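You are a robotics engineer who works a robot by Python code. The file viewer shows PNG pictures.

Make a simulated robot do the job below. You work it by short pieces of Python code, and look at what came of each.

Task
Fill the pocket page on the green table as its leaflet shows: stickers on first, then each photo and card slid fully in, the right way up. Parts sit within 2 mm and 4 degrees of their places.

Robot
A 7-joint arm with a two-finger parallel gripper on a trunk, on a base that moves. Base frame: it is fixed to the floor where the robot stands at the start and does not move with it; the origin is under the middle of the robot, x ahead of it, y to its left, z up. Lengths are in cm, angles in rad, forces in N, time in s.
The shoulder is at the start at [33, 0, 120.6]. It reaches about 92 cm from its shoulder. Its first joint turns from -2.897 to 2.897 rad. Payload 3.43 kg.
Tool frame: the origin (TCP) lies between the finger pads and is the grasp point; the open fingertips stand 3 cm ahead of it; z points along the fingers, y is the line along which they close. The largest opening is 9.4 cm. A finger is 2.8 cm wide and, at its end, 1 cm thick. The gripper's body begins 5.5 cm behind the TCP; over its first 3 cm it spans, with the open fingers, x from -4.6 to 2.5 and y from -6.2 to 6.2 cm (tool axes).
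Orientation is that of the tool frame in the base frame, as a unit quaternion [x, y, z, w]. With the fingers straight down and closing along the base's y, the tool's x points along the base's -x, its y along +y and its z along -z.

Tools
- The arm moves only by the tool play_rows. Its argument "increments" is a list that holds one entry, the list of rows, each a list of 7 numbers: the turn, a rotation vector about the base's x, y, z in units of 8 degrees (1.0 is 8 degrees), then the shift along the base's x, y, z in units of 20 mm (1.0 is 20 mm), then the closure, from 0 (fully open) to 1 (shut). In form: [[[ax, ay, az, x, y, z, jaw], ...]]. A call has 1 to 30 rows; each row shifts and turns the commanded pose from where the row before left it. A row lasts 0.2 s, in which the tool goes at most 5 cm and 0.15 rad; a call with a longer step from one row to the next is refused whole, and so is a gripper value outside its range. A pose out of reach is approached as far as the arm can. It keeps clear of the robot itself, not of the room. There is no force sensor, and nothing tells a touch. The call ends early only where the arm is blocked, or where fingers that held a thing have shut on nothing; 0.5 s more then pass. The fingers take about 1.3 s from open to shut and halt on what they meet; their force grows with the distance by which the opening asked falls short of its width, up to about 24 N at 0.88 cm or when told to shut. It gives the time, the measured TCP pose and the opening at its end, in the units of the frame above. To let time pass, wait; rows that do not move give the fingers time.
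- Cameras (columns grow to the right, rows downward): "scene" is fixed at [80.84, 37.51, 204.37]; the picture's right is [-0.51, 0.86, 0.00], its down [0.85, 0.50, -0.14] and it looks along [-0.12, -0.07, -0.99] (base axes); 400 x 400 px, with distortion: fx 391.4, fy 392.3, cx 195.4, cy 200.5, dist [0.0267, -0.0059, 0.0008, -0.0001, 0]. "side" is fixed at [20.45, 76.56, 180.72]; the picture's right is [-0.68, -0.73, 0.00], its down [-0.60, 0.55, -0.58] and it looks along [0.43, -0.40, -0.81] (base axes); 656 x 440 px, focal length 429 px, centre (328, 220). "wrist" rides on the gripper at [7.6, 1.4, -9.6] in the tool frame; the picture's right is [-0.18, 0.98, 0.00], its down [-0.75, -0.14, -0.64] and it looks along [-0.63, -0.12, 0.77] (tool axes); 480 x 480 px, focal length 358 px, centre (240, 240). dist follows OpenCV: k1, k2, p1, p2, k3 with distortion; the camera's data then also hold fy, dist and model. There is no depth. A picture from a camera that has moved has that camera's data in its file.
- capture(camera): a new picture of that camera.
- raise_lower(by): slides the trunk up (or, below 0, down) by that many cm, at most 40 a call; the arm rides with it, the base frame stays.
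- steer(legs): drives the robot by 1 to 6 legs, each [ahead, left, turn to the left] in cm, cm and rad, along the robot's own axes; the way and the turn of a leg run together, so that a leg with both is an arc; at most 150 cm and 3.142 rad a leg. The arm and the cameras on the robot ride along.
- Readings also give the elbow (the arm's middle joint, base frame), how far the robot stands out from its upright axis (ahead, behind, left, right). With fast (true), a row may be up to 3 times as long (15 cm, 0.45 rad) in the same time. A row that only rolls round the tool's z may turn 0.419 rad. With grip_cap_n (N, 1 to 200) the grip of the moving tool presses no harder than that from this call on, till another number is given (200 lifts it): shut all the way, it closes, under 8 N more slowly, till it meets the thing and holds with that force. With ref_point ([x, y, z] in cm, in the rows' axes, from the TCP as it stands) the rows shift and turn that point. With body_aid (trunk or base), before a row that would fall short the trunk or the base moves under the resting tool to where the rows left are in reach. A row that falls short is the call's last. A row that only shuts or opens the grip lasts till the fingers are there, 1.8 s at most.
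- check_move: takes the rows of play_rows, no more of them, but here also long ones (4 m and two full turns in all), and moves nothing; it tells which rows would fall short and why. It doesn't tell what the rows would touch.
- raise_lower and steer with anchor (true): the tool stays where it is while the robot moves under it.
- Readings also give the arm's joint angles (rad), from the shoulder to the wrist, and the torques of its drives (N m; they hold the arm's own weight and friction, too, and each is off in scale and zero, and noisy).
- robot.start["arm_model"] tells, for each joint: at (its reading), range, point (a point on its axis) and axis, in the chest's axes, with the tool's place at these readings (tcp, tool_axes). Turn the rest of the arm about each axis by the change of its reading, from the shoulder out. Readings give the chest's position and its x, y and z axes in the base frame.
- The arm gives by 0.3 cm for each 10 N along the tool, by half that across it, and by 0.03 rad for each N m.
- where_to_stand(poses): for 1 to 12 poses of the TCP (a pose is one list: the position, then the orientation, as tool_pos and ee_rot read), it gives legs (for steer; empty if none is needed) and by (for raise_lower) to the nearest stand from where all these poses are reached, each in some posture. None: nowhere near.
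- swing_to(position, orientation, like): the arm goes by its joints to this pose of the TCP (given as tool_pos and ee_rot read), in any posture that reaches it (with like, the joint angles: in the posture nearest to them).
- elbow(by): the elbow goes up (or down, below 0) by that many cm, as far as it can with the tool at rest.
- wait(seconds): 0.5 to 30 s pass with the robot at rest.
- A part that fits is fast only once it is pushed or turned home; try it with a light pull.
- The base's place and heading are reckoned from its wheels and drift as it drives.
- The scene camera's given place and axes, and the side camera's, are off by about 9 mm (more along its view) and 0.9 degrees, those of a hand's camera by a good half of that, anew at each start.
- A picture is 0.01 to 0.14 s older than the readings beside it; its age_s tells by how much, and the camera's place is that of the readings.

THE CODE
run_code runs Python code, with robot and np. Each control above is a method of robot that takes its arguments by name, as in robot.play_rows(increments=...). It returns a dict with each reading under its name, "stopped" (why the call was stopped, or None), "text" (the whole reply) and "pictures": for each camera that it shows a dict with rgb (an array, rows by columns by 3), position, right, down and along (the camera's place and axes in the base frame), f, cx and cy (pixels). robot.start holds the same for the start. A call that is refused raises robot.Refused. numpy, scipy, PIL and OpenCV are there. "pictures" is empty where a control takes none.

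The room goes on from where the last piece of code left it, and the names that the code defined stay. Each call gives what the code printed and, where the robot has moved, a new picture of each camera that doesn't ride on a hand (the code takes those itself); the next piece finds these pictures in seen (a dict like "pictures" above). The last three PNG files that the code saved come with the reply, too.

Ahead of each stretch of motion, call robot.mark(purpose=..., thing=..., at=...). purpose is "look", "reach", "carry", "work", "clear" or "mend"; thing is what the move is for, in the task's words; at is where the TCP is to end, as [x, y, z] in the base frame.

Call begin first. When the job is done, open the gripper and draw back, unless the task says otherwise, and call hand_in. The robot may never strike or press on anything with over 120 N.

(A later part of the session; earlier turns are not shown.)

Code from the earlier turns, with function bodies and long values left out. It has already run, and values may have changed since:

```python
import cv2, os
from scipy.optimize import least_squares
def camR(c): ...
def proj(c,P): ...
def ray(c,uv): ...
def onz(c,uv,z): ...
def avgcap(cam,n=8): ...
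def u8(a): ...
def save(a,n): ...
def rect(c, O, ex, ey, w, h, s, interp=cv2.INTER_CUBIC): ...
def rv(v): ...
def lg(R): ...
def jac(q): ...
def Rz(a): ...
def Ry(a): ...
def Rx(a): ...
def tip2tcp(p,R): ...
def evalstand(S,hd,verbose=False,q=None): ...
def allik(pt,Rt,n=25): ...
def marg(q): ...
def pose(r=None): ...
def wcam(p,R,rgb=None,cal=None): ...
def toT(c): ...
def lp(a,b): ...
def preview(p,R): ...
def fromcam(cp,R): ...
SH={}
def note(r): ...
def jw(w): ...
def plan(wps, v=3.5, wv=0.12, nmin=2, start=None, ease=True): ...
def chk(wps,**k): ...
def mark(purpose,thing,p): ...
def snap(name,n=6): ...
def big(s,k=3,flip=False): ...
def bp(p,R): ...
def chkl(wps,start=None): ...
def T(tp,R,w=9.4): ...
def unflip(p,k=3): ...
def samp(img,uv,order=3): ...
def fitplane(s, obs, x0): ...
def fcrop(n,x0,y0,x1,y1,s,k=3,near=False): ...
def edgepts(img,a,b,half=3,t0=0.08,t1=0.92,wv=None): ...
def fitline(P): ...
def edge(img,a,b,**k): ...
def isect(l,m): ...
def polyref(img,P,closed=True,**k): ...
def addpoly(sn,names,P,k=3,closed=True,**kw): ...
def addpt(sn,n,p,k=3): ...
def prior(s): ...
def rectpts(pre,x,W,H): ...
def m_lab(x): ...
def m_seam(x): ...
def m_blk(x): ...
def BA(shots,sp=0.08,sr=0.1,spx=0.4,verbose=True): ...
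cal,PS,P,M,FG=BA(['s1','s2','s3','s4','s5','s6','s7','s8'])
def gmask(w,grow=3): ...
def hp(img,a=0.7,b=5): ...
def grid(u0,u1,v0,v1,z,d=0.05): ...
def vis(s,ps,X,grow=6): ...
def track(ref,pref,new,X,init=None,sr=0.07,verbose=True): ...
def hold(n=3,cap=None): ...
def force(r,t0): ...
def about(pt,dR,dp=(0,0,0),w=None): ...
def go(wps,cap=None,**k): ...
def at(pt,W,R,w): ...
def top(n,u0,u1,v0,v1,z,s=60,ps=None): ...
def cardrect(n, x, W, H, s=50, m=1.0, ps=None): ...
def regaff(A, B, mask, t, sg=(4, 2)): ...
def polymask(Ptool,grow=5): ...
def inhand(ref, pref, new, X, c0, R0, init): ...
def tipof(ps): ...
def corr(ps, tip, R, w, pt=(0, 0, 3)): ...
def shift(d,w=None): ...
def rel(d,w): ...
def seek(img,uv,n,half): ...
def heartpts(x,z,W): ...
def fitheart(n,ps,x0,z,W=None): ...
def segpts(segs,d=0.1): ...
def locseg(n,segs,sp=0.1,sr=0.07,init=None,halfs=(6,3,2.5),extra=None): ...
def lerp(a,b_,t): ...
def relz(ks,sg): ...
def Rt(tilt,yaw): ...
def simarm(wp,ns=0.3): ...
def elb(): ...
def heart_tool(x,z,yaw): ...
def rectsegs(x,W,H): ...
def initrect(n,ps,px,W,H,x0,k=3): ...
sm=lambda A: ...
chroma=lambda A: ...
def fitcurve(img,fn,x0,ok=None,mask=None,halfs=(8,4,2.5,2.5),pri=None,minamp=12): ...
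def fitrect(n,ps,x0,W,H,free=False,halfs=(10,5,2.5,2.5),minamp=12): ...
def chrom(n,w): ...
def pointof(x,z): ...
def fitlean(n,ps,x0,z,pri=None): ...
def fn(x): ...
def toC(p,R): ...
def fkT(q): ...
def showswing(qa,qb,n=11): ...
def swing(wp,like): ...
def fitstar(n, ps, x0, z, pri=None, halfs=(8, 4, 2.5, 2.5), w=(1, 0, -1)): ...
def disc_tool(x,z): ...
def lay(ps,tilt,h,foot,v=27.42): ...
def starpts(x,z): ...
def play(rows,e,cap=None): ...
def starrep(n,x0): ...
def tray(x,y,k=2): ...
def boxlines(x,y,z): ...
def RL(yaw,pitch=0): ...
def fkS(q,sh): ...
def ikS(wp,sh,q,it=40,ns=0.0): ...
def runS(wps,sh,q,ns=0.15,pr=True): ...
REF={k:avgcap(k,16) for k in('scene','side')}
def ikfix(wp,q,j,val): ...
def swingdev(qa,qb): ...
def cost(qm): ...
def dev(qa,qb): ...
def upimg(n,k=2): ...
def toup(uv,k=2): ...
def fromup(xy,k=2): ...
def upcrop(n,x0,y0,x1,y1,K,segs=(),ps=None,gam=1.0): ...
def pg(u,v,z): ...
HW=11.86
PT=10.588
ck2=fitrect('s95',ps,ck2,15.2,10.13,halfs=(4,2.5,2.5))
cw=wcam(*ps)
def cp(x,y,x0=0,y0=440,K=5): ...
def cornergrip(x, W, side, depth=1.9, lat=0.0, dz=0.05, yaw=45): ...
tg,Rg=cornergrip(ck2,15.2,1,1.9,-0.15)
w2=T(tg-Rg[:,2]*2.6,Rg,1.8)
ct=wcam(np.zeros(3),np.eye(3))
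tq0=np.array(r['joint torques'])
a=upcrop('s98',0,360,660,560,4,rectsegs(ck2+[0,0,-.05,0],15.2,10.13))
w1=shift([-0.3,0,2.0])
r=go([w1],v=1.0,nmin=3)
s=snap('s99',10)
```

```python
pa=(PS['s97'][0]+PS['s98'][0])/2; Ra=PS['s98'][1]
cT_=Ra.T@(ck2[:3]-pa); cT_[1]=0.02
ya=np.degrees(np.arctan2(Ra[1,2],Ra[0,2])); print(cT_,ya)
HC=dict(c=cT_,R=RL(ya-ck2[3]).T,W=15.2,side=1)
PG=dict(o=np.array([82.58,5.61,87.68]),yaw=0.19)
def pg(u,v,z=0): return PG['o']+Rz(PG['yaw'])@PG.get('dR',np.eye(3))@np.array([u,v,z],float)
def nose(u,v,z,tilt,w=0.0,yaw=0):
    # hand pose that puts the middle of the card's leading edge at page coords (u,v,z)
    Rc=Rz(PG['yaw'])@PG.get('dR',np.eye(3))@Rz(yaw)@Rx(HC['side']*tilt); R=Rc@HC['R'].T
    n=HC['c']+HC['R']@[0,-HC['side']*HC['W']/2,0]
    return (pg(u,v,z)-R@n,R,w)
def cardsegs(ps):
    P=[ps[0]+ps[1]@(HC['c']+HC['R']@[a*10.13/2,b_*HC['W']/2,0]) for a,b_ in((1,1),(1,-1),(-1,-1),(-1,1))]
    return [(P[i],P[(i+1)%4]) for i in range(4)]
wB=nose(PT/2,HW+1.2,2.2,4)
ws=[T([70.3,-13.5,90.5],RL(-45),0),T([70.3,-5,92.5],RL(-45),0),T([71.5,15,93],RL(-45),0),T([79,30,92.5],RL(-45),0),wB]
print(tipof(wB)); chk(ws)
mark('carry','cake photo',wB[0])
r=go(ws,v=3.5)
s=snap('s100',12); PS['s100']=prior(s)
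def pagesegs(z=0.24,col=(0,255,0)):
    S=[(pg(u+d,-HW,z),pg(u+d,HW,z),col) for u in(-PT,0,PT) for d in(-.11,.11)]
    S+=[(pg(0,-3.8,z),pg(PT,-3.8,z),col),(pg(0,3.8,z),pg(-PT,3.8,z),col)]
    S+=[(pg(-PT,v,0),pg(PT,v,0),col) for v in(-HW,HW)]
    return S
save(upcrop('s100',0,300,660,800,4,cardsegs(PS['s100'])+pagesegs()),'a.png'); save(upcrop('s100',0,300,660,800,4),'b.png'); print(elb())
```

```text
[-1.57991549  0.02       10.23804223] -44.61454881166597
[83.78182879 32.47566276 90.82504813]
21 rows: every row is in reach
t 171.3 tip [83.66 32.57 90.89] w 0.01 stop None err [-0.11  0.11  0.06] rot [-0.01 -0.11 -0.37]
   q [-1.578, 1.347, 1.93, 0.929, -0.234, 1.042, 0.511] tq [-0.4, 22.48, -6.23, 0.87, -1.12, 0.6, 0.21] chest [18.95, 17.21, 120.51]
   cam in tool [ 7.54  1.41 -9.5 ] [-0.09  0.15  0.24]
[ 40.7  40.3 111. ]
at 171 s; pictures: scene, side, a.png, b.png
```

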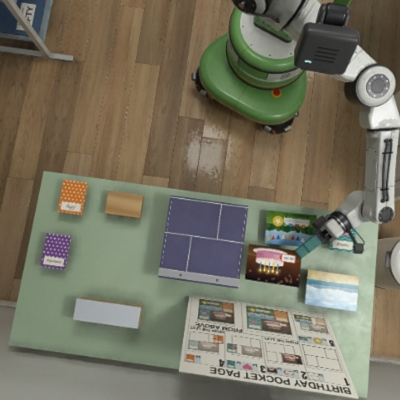

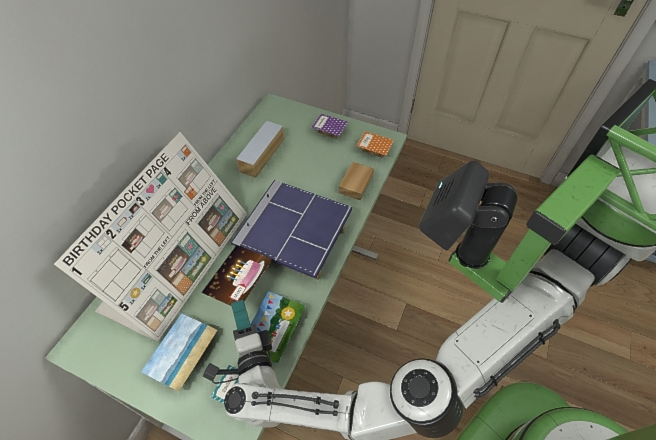

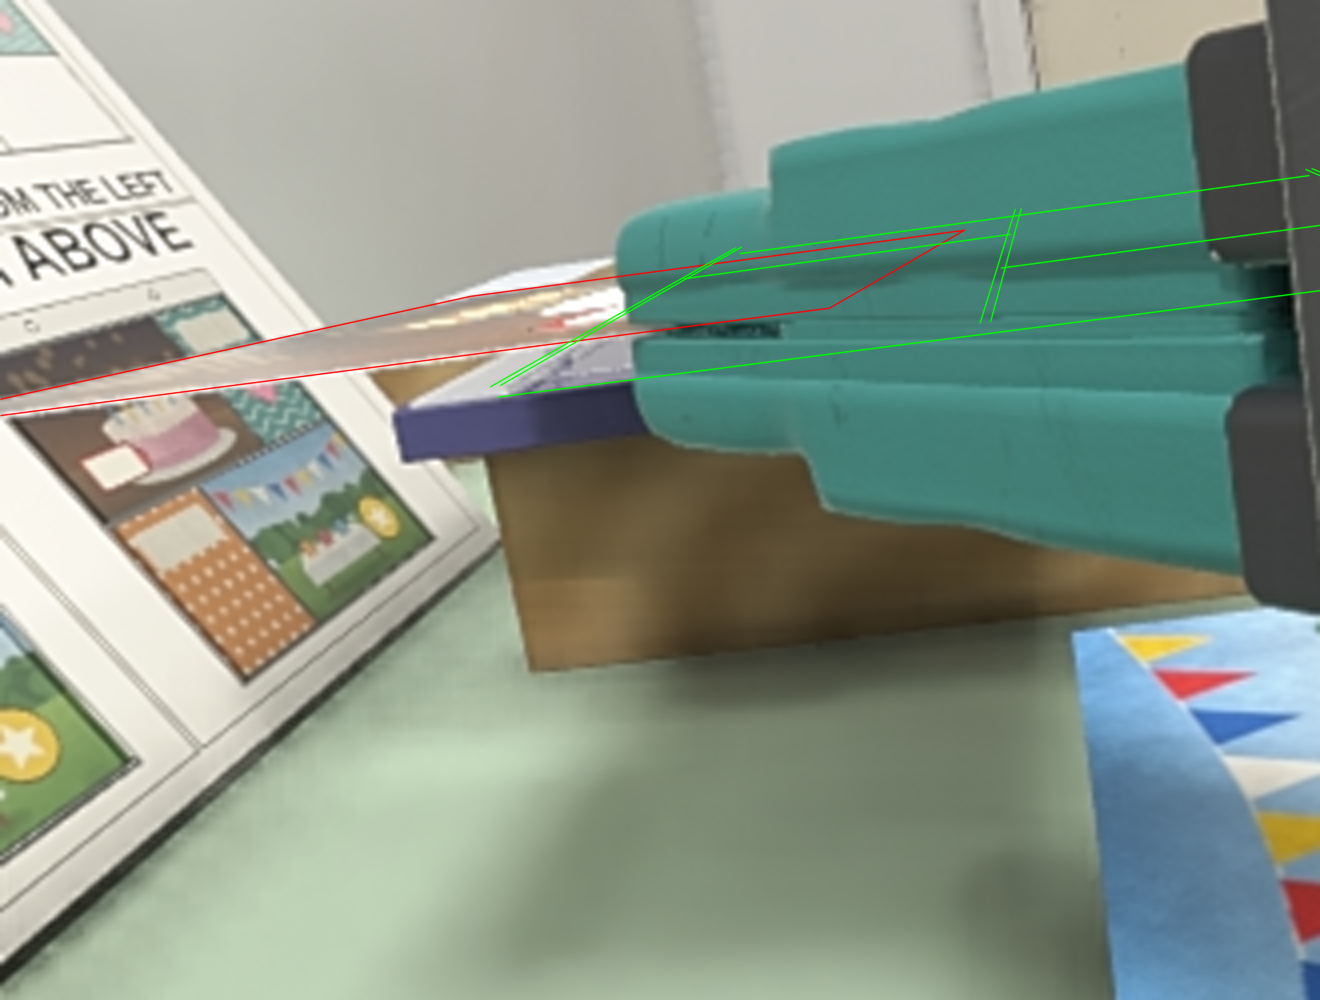

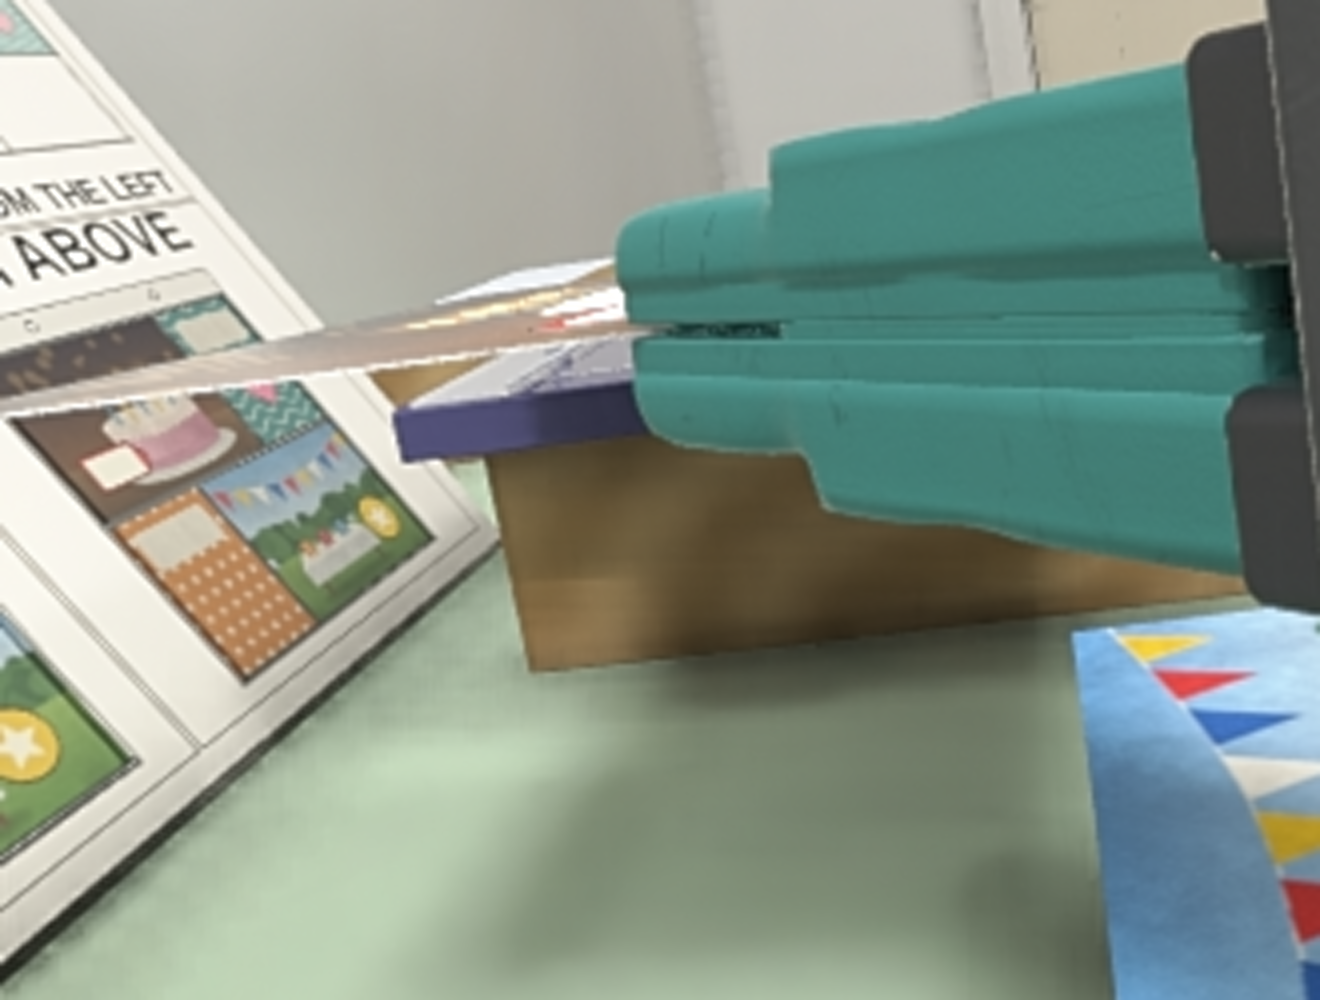

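```python
from scipy.ndimage import gaussian_filter1d
def ridge(img,uv,n,half=2.0):
    s=np.arange(-half,half+.01,0.1); v=samp(img,uv[:,None]+s[None,:,None]*n[:,None],1).mean(2)
    b0=v[:,:3].mean(1); b1=v[:,-3:].mean(1); v=v-(b0[:,None]+(b1-b0)[:,None]*np.clip(s+.5,0,1)[None]); w=np.maximum(v-0.25*v.max(1,keepdims=True),0)
    return uv+((w*s).sum(1)/np.maximum(w.sum(1),1e-6))[:,None]*n,v.max(1)
def camadj(c,x):
    d=dict(c); R=rv(np.radians(x[3:6])); d['position']=c['position']+x[:3]
    for k in('right','down','along'): d[k]=R@c[k]
    return d
def nrm(c,A,B): a=proj(c,A); d=proj(c,B)-a; d/=np.linalg.norm(d,axis=1,keepdims=True); return a,np.c_[-d[:,1],d[:,0]]
FC={}
hand={'scene':[(171,198),(247.3,207.3),(166,232.5),(243.3,243)],'side':[(351.3,206.8),(316.5,275.5),(315,193.5),(276,259.3)]}
IS=3.8
for nm in('scene','side'):
    c=toT(REF[nm]); P=np.array([pg(-PT,-HW,.12),pg(-PT,HW,.12),pg(0,-HW,.12),pg(0,HW,.12)])
    sg=np.array([1.2,1.2,1.8,.9,.9,.9])
    x=least_squares(lambda x:np.r_[(proj(camadj(c,x),P)-hand[nm]).ravel(),x/sg*0.5],np.zeros(6)).x
    RA,RB=segpts([(pg(u,-HW+1.2,.13),pg(u,HW-1.2,.13)) for u in(0,)]+[(pg(1,-IS,.13),pg(PT-1,-IS,.13)),(pg(-1,IS,.13),pg(-PT+1,IS,.13))],0.15)
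    EA,EB=segpts(rectsegs(ck2+[0,0,-.03,0],15.2,10.13),0.15)
    for h in(2.5,2.2,2.2):
        a,n=nrm(camadj(c,x),RA,RB); e,am=ridge(REF[nm]['rgb'],a,n,h); k=am>25
        a2,n2=nrm(camadj(c,x),EA,EB); e2,am2=seek(REF[nm]['rgb'],a2,n2,h+.5); k2=am2>25
        o=least_squares(lambda x:np.r_[((proj(camadj(c,x),RA)-e)*n).sum(1)[k],0.5*((proj(camadj(c,x),EA)-e2)*n2).sum(1)[k2],x/sg*1.0],x,loss='soft_l1',f_scale=0.4); x=o.x
    FC[nm]=camadj(c,x); print(nm,x.round(2),k.sum(),k2.sum(),o.fun[:k.sum()].std().round(2),(2*o.fun[k.sum():-6]).std().round(2))
def ftop(nm,img,u0,u1,v0,v1,z,s=30):
    c=dict(FC[nm]); c['rgb']=img
    return u8(rect(c,pg(u1,v1,z),Rz(PG['yaw'])@[0,-1,0],Rz(PG['yaw'])@[-1,0,0],v1-v0,u1-u0,s))
NOW={k:avgcap(k,8)['rgb'] for k in('scene','side')}
ims=[]
for nm in('scene','side'):
    a=ftop(nm,REF[nm]['rgb'],-13,15,-14,14,0.13,28).copy()
    for u in(-PT,0,PT): cv2.line(a,(0,int((15-u)*28)),(60,int((15-u)*28)),(255,0,0),1); cv2.line(a,(724,int((15-u)*28)),(784,int((15-u)*28)),(255,0,0),1)
    for v in(-HW,-IS,IS,HW): cv2.line(a,(int((14-v)*28),390),(int((14-v)*28),450),(255,0,0),1)
    ims.append(a)
save(np.hstack(ims),'a.png')
```

```text
scene [-0.09 -0.05 -0.33  0.11  0.48  0.36] 253 328 0.13 0.58
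side [-1.51 -0.9   2.44  0.33 -0.12  0.16] 253 329 0.1 0.73
at 171 s; pictures: a.png
```

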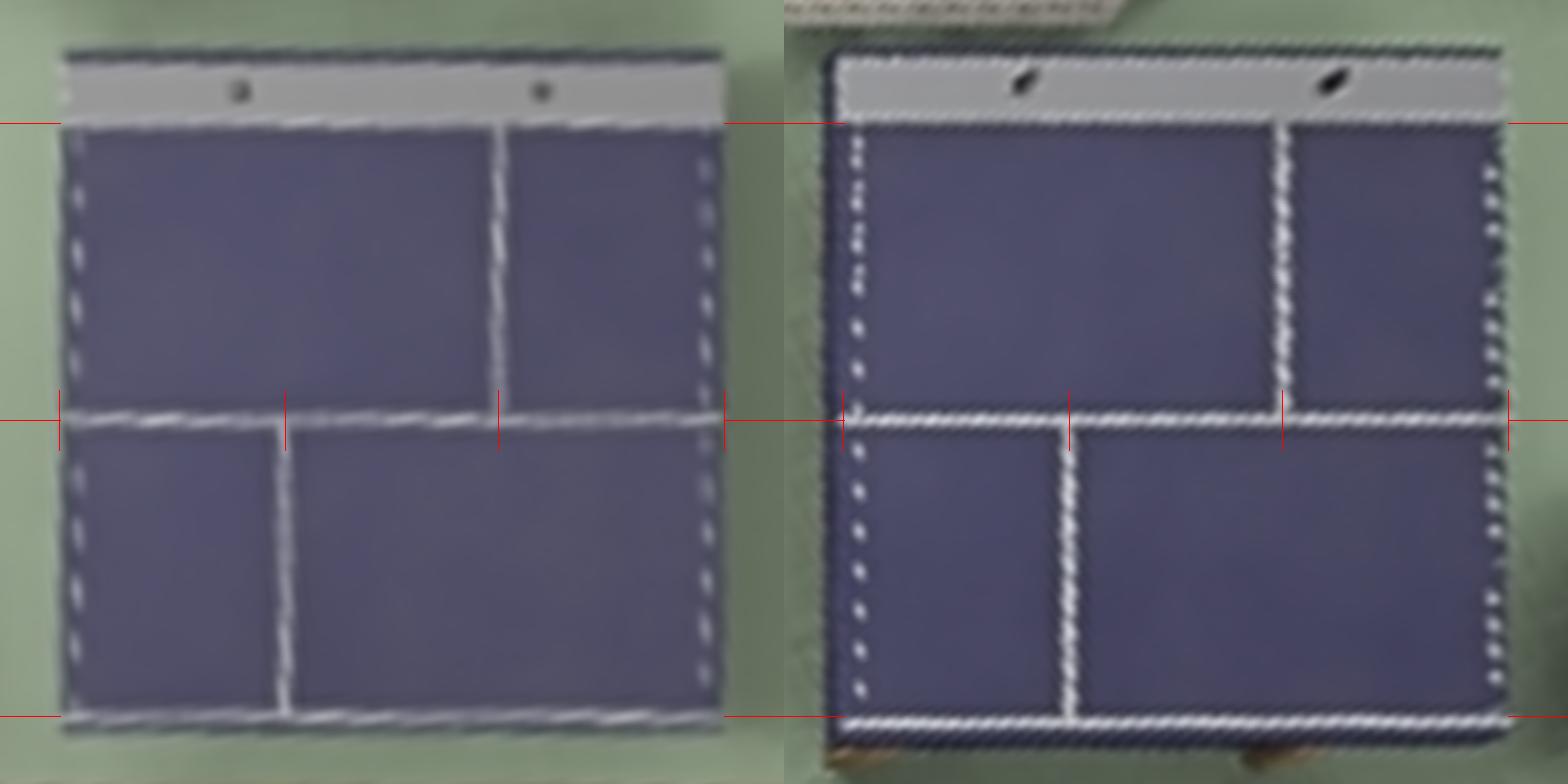

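```python
def lineoff(nm,img,a_,b_,kind,h=2.2,c=None,minamp=20):
    # mean offset (cm, to the left of a->b seen from above) of a line in a fixed camera
    c=c or FC[nm]; A,B=segpts([(a_,b_)],0.1); d=(B-A)[0]; d/=np.linalg.norm(d); m=np.array([-d[1],d[0],0]); off=0
    for it in range(3):
        a,n=nrm(c,A+off*m,B+off*m); e,am=(ridge if kind=='r' else seek)(img,a,n,h); k=am>minamp
        sc=((proj(c,A+(off+0.1)*m)-a)*n).sum(1)/0.1; o=off+((e-a)*n).sum(1)/sc
        if k.sum()<5: return np.nan,np.nan,0
        off=np.median(o[k])
    k&=np.abs(o-off)<0.25; t=(A-A.mean(0))@d; p=np.polyfit(t[k],o[k],1)
    return round(p[1],3),round(np.degrees(p[0]),2),int(k.sum())
for nm in('scene','side'):
    I=REF[nm]['rgb']; print(nm)
    print(' bottom seam',lineoff(nm,I,pg(-PT,HW-1,.13),pg(-PT,-HW+1,.13),'r',1.8),'mid',lineoff(nm,I,pg(0,HW-1,.13),pg(0,-HW+1,.13),'r'),'top inner edge',lineoff(nm,I,pg(PT-.11,HW-1,.13),pg(PT-.11,-HW+1,.13),'e'))
    print(' inner',lineoff(nm,I,pg(1,-IS,.13),pg(PT-1,-IS,.13),'r'),lineoff(nm,I,pg(-PT+1,IS,.13),pg(-1,IS,.13),'r'))
    print(' board edges',lineoff(nm,I,pg(-PT+1,-HW,0),pg(PT-1,-HW,0),'e'),lineoff(nm,I,pg(-PT+1,HW,0 if nm=='scene' else -1),pg(PT-1,HW,0 if nm=='scene' else -1),'e'))
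    print(' cake far,right,near,left (outward +)',[lineoff(nm,I,*sg,'e',3) for sg in rectsegs(ck2+[0,0,-.03,0],15.2,10.13)])
    print(' held',[lineoff(nm,NOW[nm],*sg,'e',3) for sg in cardsegs(PS['s100'])])
    print(FC[nm]['position'].round(1))
```

```text
scene
 bottom seam (0.031, -0.09, 215) mid (0.002, 0.01, 215) top inner edge (-0.039, -0.01, 215)
 inner (-0.002, -0.4, 83) (0.022, 0.5, 83)
 board edges (-0.009, 0.04, 114) (0.001, -0.05, 189)
 cake far,right,near,left (outward +) [(-0.105, -0.01, 146), (-0.001, 0.07, 99), (-0.533, -0.27, 73), (-0.062, -0.17, 97)]
 held [(0.013, 0.08, 149), (0.003, 0.48, 99), (-0.667, -0.06, 86), (-0.055, 0.2, 70)]
[ 89.    3.5 204. ]
side
 bottom seam (-0.231, 0.13, 215) mid (0.005, 0.09, 215) top inner edge (0.139, -0.0, 210)
 inner (-0.015, 0.3, 83) (0.019, 0.3, 83)
 board edges (0.105, -0.03, 100) (0.239, 0.24, 187)
 cake far,right,near,left (outward +) [(-0.105, 0.13, 149), (-0.013, 0.83, 99), (-0.45, -0.03, 75), (-0.146, -0.26, 51)]
 held [(0.142, 0.14, 143), (0.369, -0.02, 65), (-0.586, -0.18, 72), (0.295, -0.14, 83)]
[ 46.8  61.9 183.2]
at 171 s; pictures: none, as the robot has not moved
```

```python
def sub(sg,t0,t1): return (lerp(sg[0],sg[1],t0),lerp(sg[0],sg[1],t1))
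def cakesegs(S): return [S[0],S[1],sub(S[2],0,0.09),sub(S[2],0.78,1),S[3]]
for nm in('scene','side'):
    c=toT(REF[nm]); I=REF[nm]['rgb']; x=np.r_[FC[nm]['position']-c['position'],np.degrees(lg(camR(FC[nm]).T@camR(c)))]
    RA,RB=segpts([(pg(u,-HW+1.2,.13),pg(u,HW-1.2,.13)) for u in(0,-PT)]+[(pg(1,-IS,.13),pg(PT-1,-IS,.13)),(pg(-1,IS,.13),pg(-PT+1,IS,.13))],0.15)
    zz=0 if nm=='scene' else -1
    EA,EB=segpts([(pg(-PT+1,-HW,0),pg(PT-1,-HW,0)),(pg(-PT+1,HW,zz),pg(PT-1,HW,zz)),(pg(PT-.15,HW-1,.13),pg(PT-.15,-HW+1,.13))],0.15)
    sg=np.array([1.2,1.2,1.8,.9,.9,.9])
    for h in(2.2,2.0,1.8):
        a,n=nrm(camadj(c,x),RA,RB); e,am=ridge(I,a,n,h); k=am>25
        a2,n2=nrm(camadj(c,x),EA,EB); e2,am2=seek(I,a2,n2,2.2); k2=am2>25
        o=least_squares(lambda x:np.r_[((proj(camadj(c,x),RA)-e)*n).sum(1)[k],0.4*((proj(camadj(c,x),EA)-e2)*n2).sum(1)[k2],x/sg*0.5],x,loss='soft_l1',f_scale=1.0); x=o.x
    FC[nm]=camadj(c,x); print(nm,x.round(2),k.sum(),k2.sum(),o.fun[:k.sum()].std().round(2),(2.5*o.fun[k.sum():-6]).std().round(2))
    print(' bottom seam',lineoff(nm,I,pg(-PT,HW-1,.13),pg(-PT,-HW+1,.13),'r',1.8),'mid',lineoff(nm,I,pg(0,HW-1,.13),pg(0,-HW+1,.13),'r'),'top inner edge',lineoff(nm,I,pg(PT-.11,HW-1,.13),pg(PT-.11,-HW+1,.13),'e'))
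    print(' cake far,right,near,near,left (outward +)',[lineoff(nm,I,*sg_,'e',2.5) for sg_ in cakesegs(rectsegs(ck2+[0,0,-.03,0],15.2,10.13))])
    print(' held',[lineoff(nm,NOW[nm],*sg_,'e',2.5) for sg_ in cakesegs(cardsegs(PS['s100']))])
def pgi(P): return (np.asarray(P)-PG['o'])@(Rz(PG['yaw'])@PG.get('dR',np.eye(3)))
print([pgi(sg_[0]).round(2) for sg_ in cardsegs(PS['s100'])])
save(np.vstack([ftop(nm,NOW[nm],-3,14,5,31,z,40) for nm,z in(('scene',2.2),('side',2.2))]),'a.png')
```

```text
scene [-0.33  0.61  0.05 -0.23  0.36  0.46] 394 369 0.11 0.42
 bottom seam (-0.004, -0.04, 215) mid (-0.003, 0.08, 215) top inner edge (-0.011, 0.11, 215)
 cake far,right,near,near,left (outward +) [(-0.071, 0.05, 145), (0.211, 0.15, 99), (0.011, 0.75, 11), (0.045, 0.92, 31), (-0.194, -0.09, 97)]
 held [(-0.007, 0.2, 149), (-0.024, 0.61, 99), (-0.024, -2.24, 11), (0.141, 7.97, 13), (-0.008, 0.19, 79)]
side [ 0.75  0.93 -0.32 -1.21  0.55 -0.41] 394 380 0.13 0.57
 bottom seam (-0.005, 0.0, 215) mid (0.016, 0.09, 215) top inner edge (-0.09, 0.17, 210)
 cake far,right,near,near,left (outward +) [(-0.1, 0.07, 146), (0.49, 0.94, 99), (-0.021, 2.53, 11), (0.056, -1.5, 29), (-0.445, -0.14, 49)]
 held [(-0.137, 0.32, 144), (0.447, 0.07, 63), (0.072, 12.78, 11), (0.172, 7.98, 14), (0.065, -0.36, 83)]
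[array([10.27, 28.18,  3.37]), array([10.19, 13.02,  2.33]), array([ 0.06, 13.07,  2.31]), array([ 0.14, 28.24,  3.35])]
at 171 s; pictures: a.png
```

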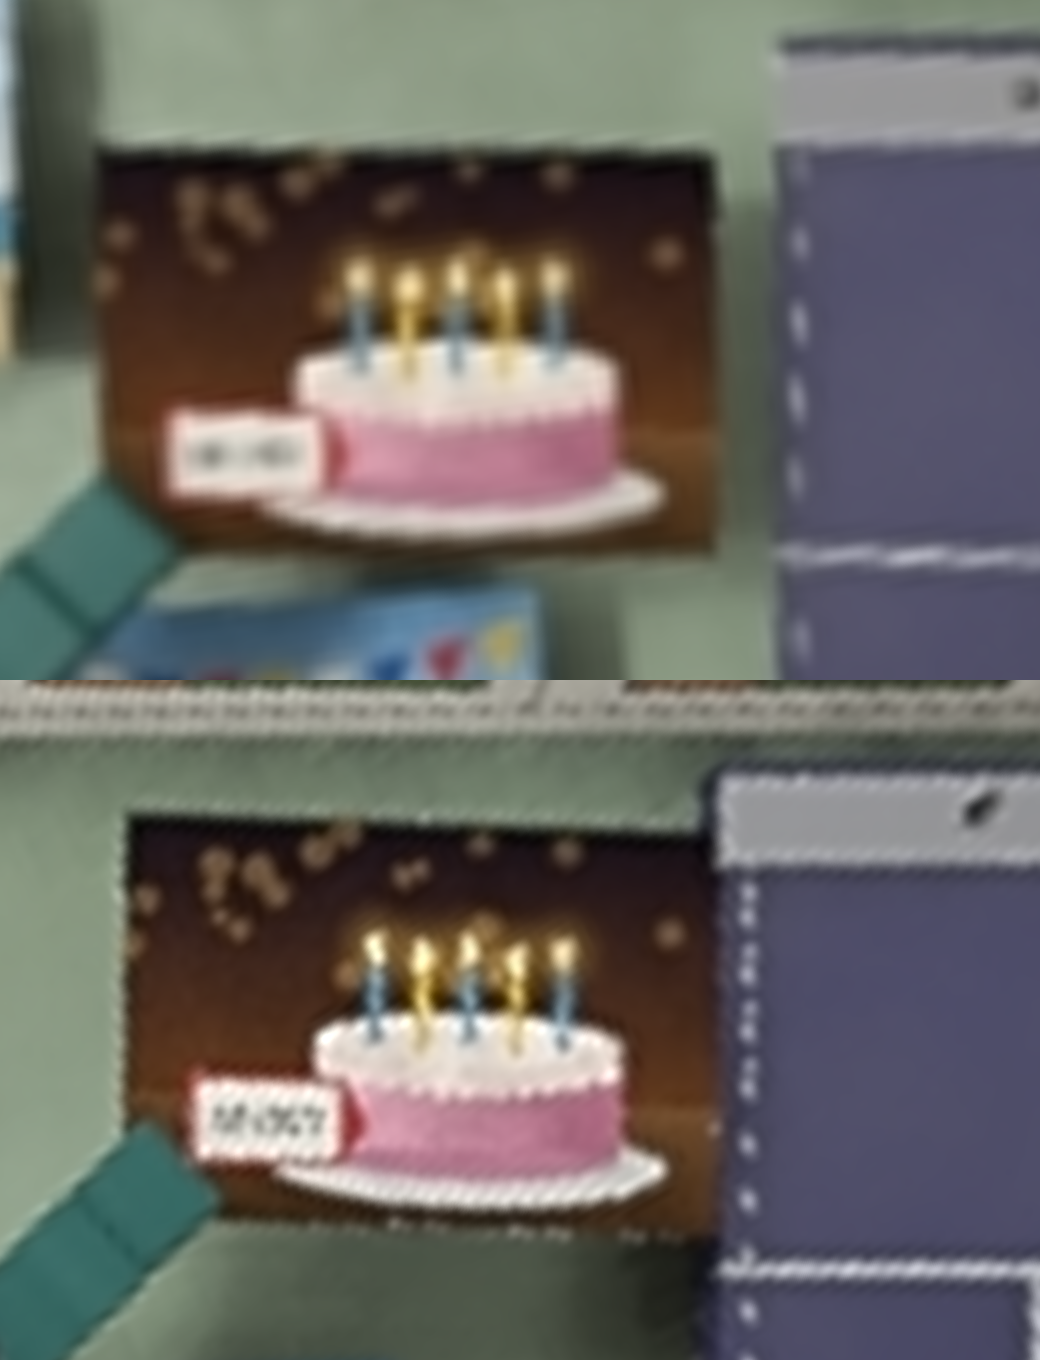

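```python
def bodylow(ps):
    P=np.array([[x,-4.75,z] for x in(-2.5,2.5) for z in(-5.55,-10.5)]); Q=pgi(ps[0]+P@ps[1].T); return Q[Q[:,2].argmin()].round(2)
def corr2(ps,wp):
    return corr(ps,tipof(wp),wp[1],wp[2])
def rep(n):
    ps=PS[n]; print('   card corners',[list(pgi(sg_[0]).round(2)) for sg_ in cardsegs(ps)],'body low',bodylow(ps))
a0=upcrop('s100',170,430,330,540,14)
w1=nose(PT/2+0.05,HW+0.35,0.45,4); print(bodylow(w1))
mark('carry','cake photo',w1[0])
r=go([w1],v=0.8,nmin=4); tq0=np.array(r['joint torques'])
s=snap('s101',12); PS['s101']=prior(s); rep('s101')
NOW={k:avgcap(k,8)['rgb'] for k in('scene','side')}
for nm in NOW: print(' held',[lineoff(nm,NOW[nm],*sg_,'e',2.5) for sg_ in cakesegs(cardsegs(PS['s101']))])
save(np.vstack([a0,upcrop('s101',170,410,330,500,14)]),'a.png')
save(upcrop('s101',170,410,330,500,14,cardsegs(PS['s101'])+pagesegs()),'b.png')
```

```text
[-6.47 30.61 -3.05]
t 172.4 tip [83.8  31.68 89.07] w 0.01 stop None err [-0.02  0.07 -0.01] rot [-0.09 -0.13 -0.32]
   q [-1.562, 1.311, 1.927, 0.906, -0.222, 1.04, 0.531] tq [-0.06, 24.2, -6.55, 0.82, -1.2, 0.7, 0.14] chest [18.96, 17.21, 120.51]
   cam in tool [ 7.44  1.42 -9.57] [-0.05  0.21  0.19]
   card corners [[10.35, 27.31, 1.53], [10.28, 12.14, 0.5], [0.15, 12.19, 0.48], [0.22, 27.35, 1.51]] body low [-6.51 30.61 -3.06]
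 held [(0.011, 0.15, 149), (0.362, 1.57, 36), (-0.042, 3.34, 11), (0.122, 7.05, 15), (0.059, 0.43, 83)]
 held [(-0.064, 0.12, 149), (0.489, -0.07, 63), (0.115, -29.31, 9), (0.082, 7.46, 15), (0.012, -0.2, 82)]
at 172 s; pictures: scene, side, a.png, b.png
```

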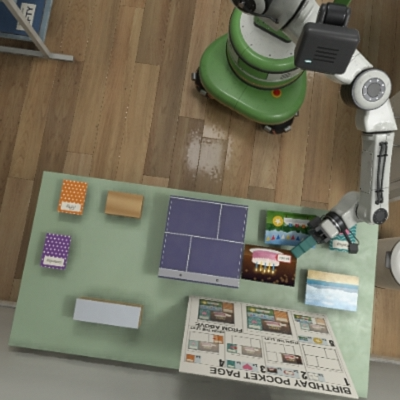

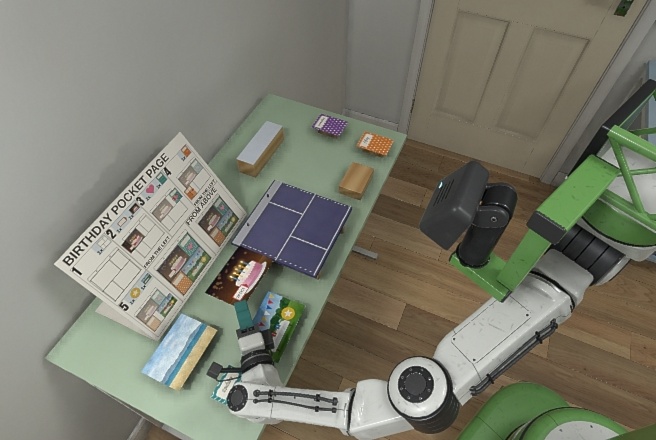

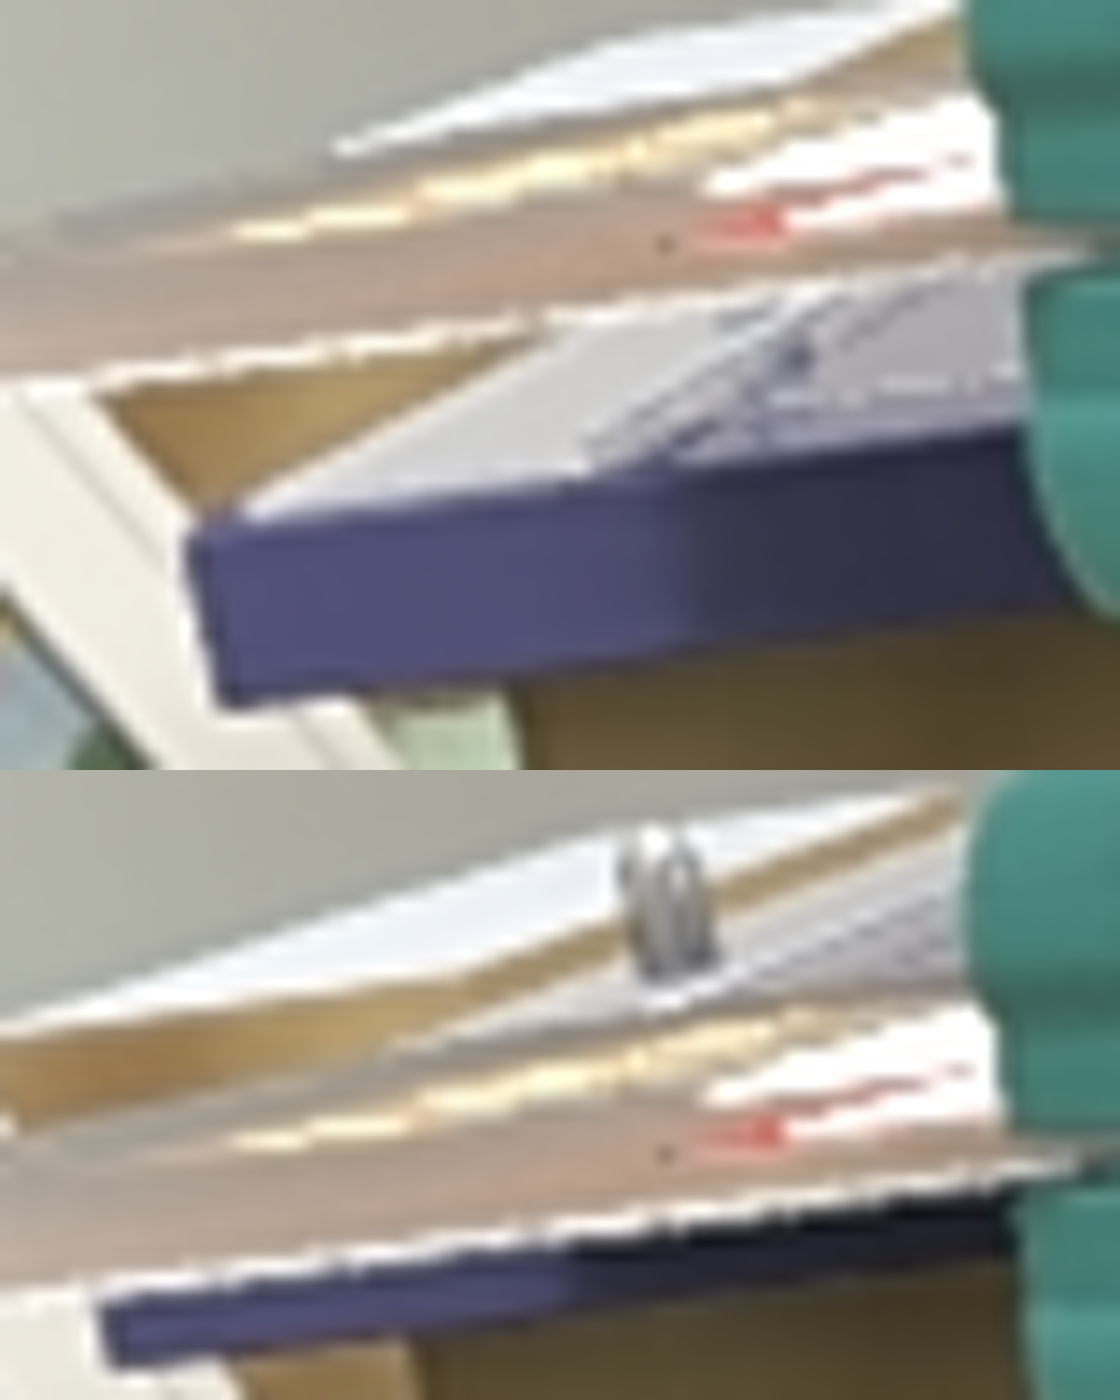

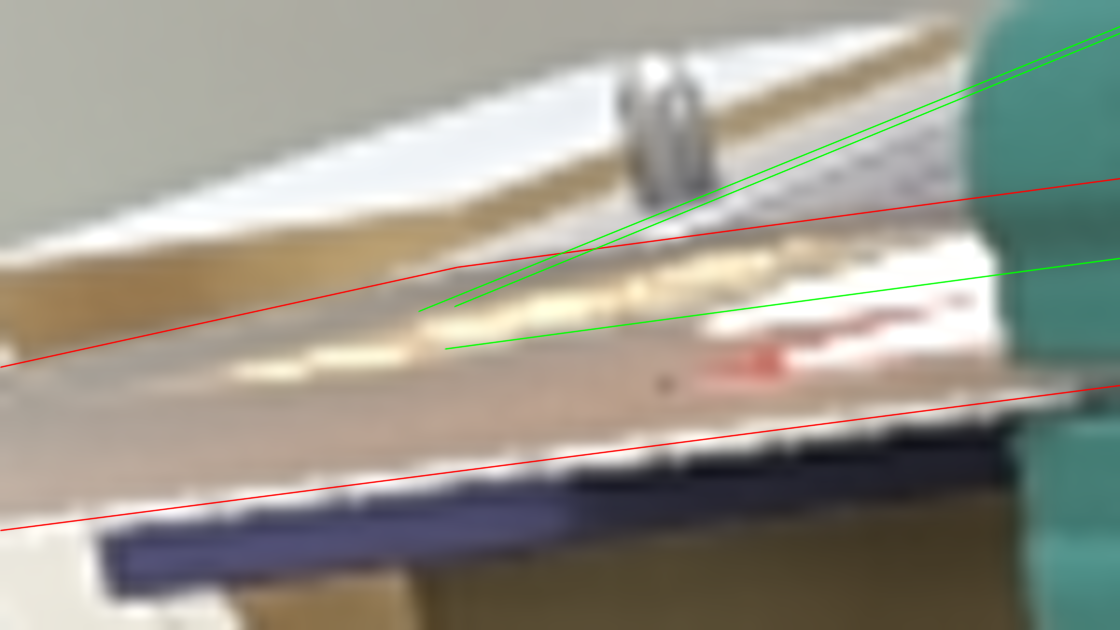

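```python
def woff(n,a_,b_,m,kind='e',h=2.5,ps=None,minamp=15,mask=True):
    # offset (cm, along m) of a line in a wrist picture
    c=wcam(*(ps or PS[n])); A,B=segpts([(a_,b_)],0.05); m=np.array(m,float); off=0; d=(B-A)[0]; d/=np.linalg.norm(d); gm=gmask(SH[n]['r']['gripper_width'],4)
    for it in range(3):
        a,nn=nrm(c,A+off*m,B+off*m); e,am=(ridge if kind=='r' else seek)(SH[n]['rgb'],a,nn,h); k=(am>minamp)&(a>4).all(1)&(a<476).all(1)
        if mask: i=np.clip(a.astype(int),0,479); k&=~gm[i[:,1],i[:,0]]
        sc=((proj(c,A+(off+0.05)*m)-a)*nn).sum(1)/0.05; o=off+((e-a)*nn).sum(1)/sc
        if k.sum()<4: return np.nan,np.nan,0
        off=np.median(o[k])
    k&=np.abs((o-off)*sc)<1; t=(A-A[k].mean(0))@d; p=np.polyfit(t[k],o[k],1)
    return round(p[1],3),round(np.degrees(p[0]),2),int(k.sum())
Z=[0,0,1]
print('s100 top',woff('s100',pg(6,HW,0),pg(10,HW,0),Z),'bottom',woff('s100',pg(5,HW,-1),pg(13,HW,-1),Z))
print('s101 bottom',woff('s101',pg(5,HW,-1),pg(13,HW,-1),Z))
print('s100 far end',woff('s100',pg(13.3,HW,0.1),pg(13.3,HW,-1.1),[1,0,0]),'s101',woff('s101',pg(13.3,HW,-.6),pg(13.3,HW,-1.2),[1,0,0]))
print('scene far end',lineoff('scene',REF['scene']['rgb'],pg(13.3,HW-1,0),pg(13.3,-HW+1,0),'e',1.5))
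for n in('s100','s101'):
    S=cardsegs(PS[n]); print(n,'far',woff(n,*sub(S[0],0.6,1),Z,h=2),'lead',woff(n,*S[1],Z,h=2),'trail',woff(n,*S[3],Z,'r'))
for n in('s68','s72','s3'):
    ps_=prior(SH[n]); print(n,PS.get(n) is not None)
save(np.hstack([fcrop('s68',240,620,400,780,10,2),fcrop('s72',0,500,160,660,10,2)]),'a.png')
```

```text
s100 top (-0.032, -0.16, 34) bottom (-0.192, 0.09, 82)
s101 bottom (0.184, 0.22, 101)
s100 far end (nan, nan, 0) s101 (nan, nan, 0)
scene far end (0.013, 0.13, 215)
s100 far (-0.022, -0.35, 109) lead (0.004, 1.27, 43) trail (-0.007, -0.14, 118)
s101 far (0.006, -0.01, 114) lead (0.017, 1.26, 47) trail (-0.011, 0.19, 118)
s68 False
s72 True
s3 True
at 172 s; pictures: a.png
```

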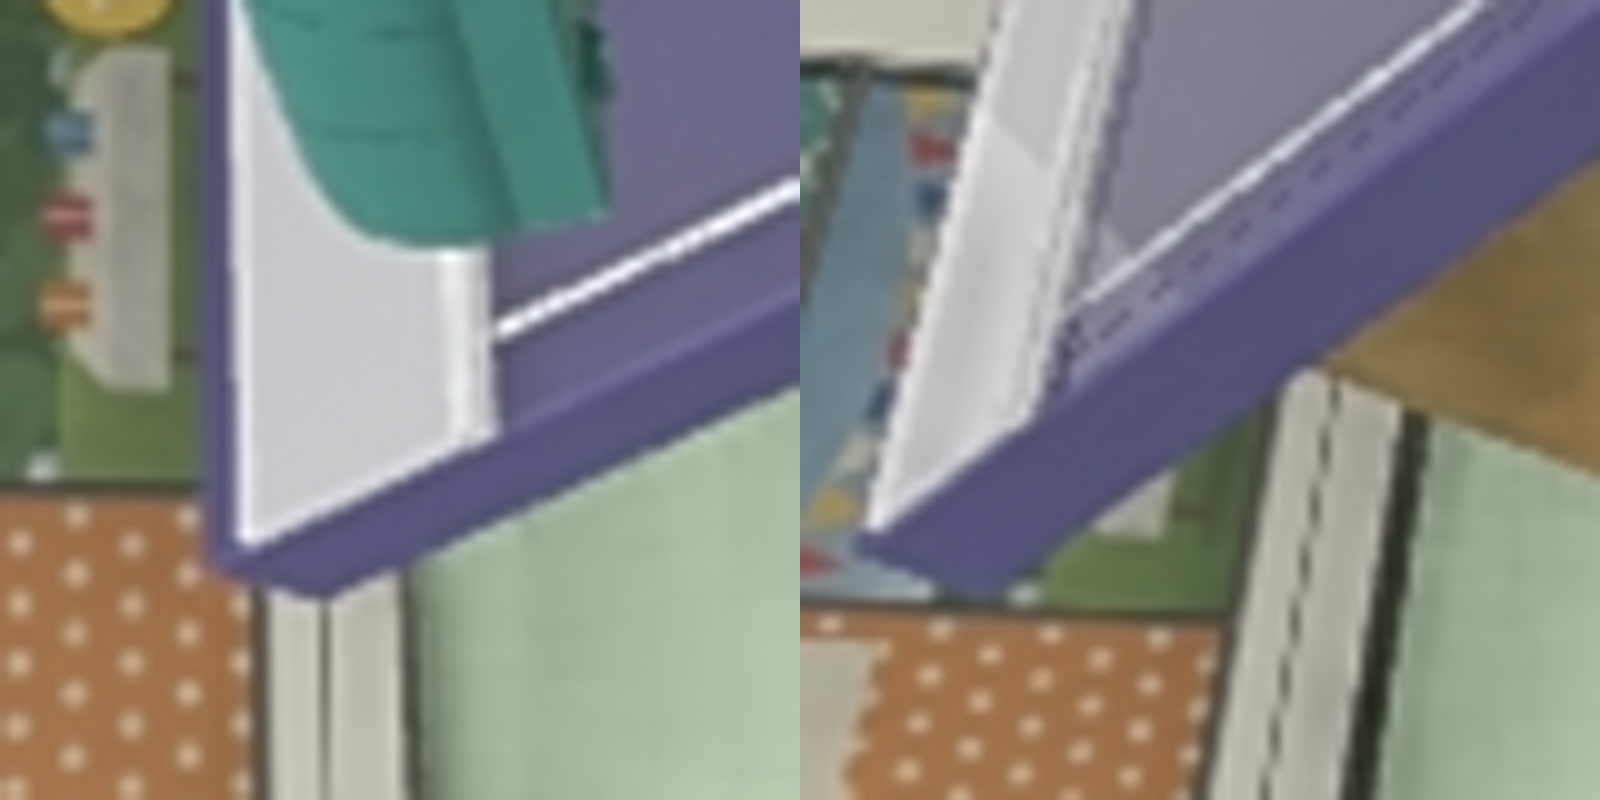

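```python
print('s101 bottom',woff('s101',pg(5,HW,-1.25),pg(13,HW,-1.25),Z,h=2))
def onv(n,uv,v):
    c=wcam(*PS[n]); d=ray(c,uv)[0]; p=pgi(c['position']); d=pgi(c['position']+d)-p; return (p+d*(v-p[1])/d[1]).round(2)
print('s100 corner',onv('s100',cp(196,600,170,430,14),HW),'seam end',onv('s100',cp(590,465,170,430,14),HW),'strip end',onv('s100',cp(243,512,170,430,14),HW))
print('s101 corner',onv('s101',cp(103,570,170,410,14),HW))
PS['s68']=prior(SH['s68'])
f=lambda x,y,x0,y0:[480-(x/10+x0/2),480-(y/10+y0/2)]
print('s68 board corner',onv('s68',f(203,567,240,620),HW),'low',onv('s68',f(320,603,240,620),HW),'strip',onv('s68',f(240,550,240,620),HW),'seam foot',onv('s68',f(497,437,240,620),HW))
print('s72 board corner',onv('s72',f(52,545,0,500),HW),'low',onv('s72',f(182,597,0,500),HW),'strip',onv('s72',f(72,533,0,500),HW),'seam foot',onv('s72',f(232,417,0,500),HW))
```

```text
s101 bottom (0.007, -0.19, 101)
s100 corner [12.98 11.86 -0.46] seam end [10.33 11.86  0.06] strip end [12.56 11.86  0.05]
s101 corner [12.95 11.86 -1.04]
s68 board corner [12.97 11.86 -0.08] low [13.   11.86 -1.25] strip [12.64 11.86 -0.08] seam foot [10.43 11.86 -0.16]
s72 board corner [12.99 11.86 -0.14] low [13.17 11.86 -1.31] strip [12.74 11.86 -0.16] seam foot [10.53 11.86 -0.19]
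at 172 s; pictures: none, as the robot has not moved
```

```python
ws=[shift([0,-0.5,-0.2]),shift([0,-0.66,-0.62]),shift([0.0,-1.5,-0.66])]
mark('carry','cake photo',ws[-1][0])
r=go(ws,v=0.25,nmin=6,cap=5); print(force(r,tq0))
s=snap('s102',12); PS['s102']=prior(s); rep('s102')
def meas(n,fixed=True,segf=None):
    global NOW
    S=cardsegs(PS[n])
    print('   board bottom',woff(n,pg(5,HW,-1.25),pg(13,HW,-1.25),Z,h=2),'card far',woff(n,*sub(S[0],0.6,1),Z,h=2),'trail',woff(n,*S[3],Z,'r'))
    if fixed:
        NOW={k:avgcap(k,6)['rgb'] for k in('scene','side')}
        for nm in NOW: print('   ',nm,[lineoff(nm,NOW[nm],*sg_,'e',2.5) for sg_ in (segf or cakesegs)(S)])
meas('s102')
save(np.vstack([upcrop('s101',130,400,330,500,12),upcrop('s102',130,400,330,500,12)]),'a.png')
save(np.vstack([ftop(nm,NOW[nm],-3,14,5,31,0.1,40) for nm in NOW]),'b.png')
```

```text
t 174.7 tip [83.82 30.04 88.27] w 0.01 stop None err [-0.01 -0.08 -0.15] rot [-0.18 -0.07 -0.21]
   q [-1.567, 1.3, 1.929, 0.951, -0.223, 0.998, 0.552] tq [-0.56, 23.56, -6.43, 1.48, -1.21, 0.53, 0.23] chest [18.96, 17.21, 120.51]
(array([-0.4,  0.1,  0.5]), array([-2.2, -1.3, -0.1,  2.7, -0.8, -1. ,  1.8]))
   cam in tool [ 7.59  1.57 -9.58] [-0.05  0.07  0.17]
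   card corners [[10.4, 25.74, 0.82], [10.35, 10.58, -0.21], [0.22, 10.61, -0.22], [0.27, 25.78, 0.81]] body low [-6.47 29.03 -3.76]
   board bottom (-0.028, 0.44, 98) card far (-0.132, -1.04, 80) trail (0.005, 0.31, 118)
    scene [(-0.017, 0.29, 149), (-0.105, 0.06, 63), (-0.069, -8.11, 11), (0.13, 4.08, 15), (0.126, 0.23, 83)]
    side [(-0.016, 0.52, 149), (-0.664, 0.44, 67), (-0.208, 3.15, 9), (0.128, 9.1, 15), (0.11, -0.46, 81)]
at 175 s; pictures: scene, side, a.png, b.png
```

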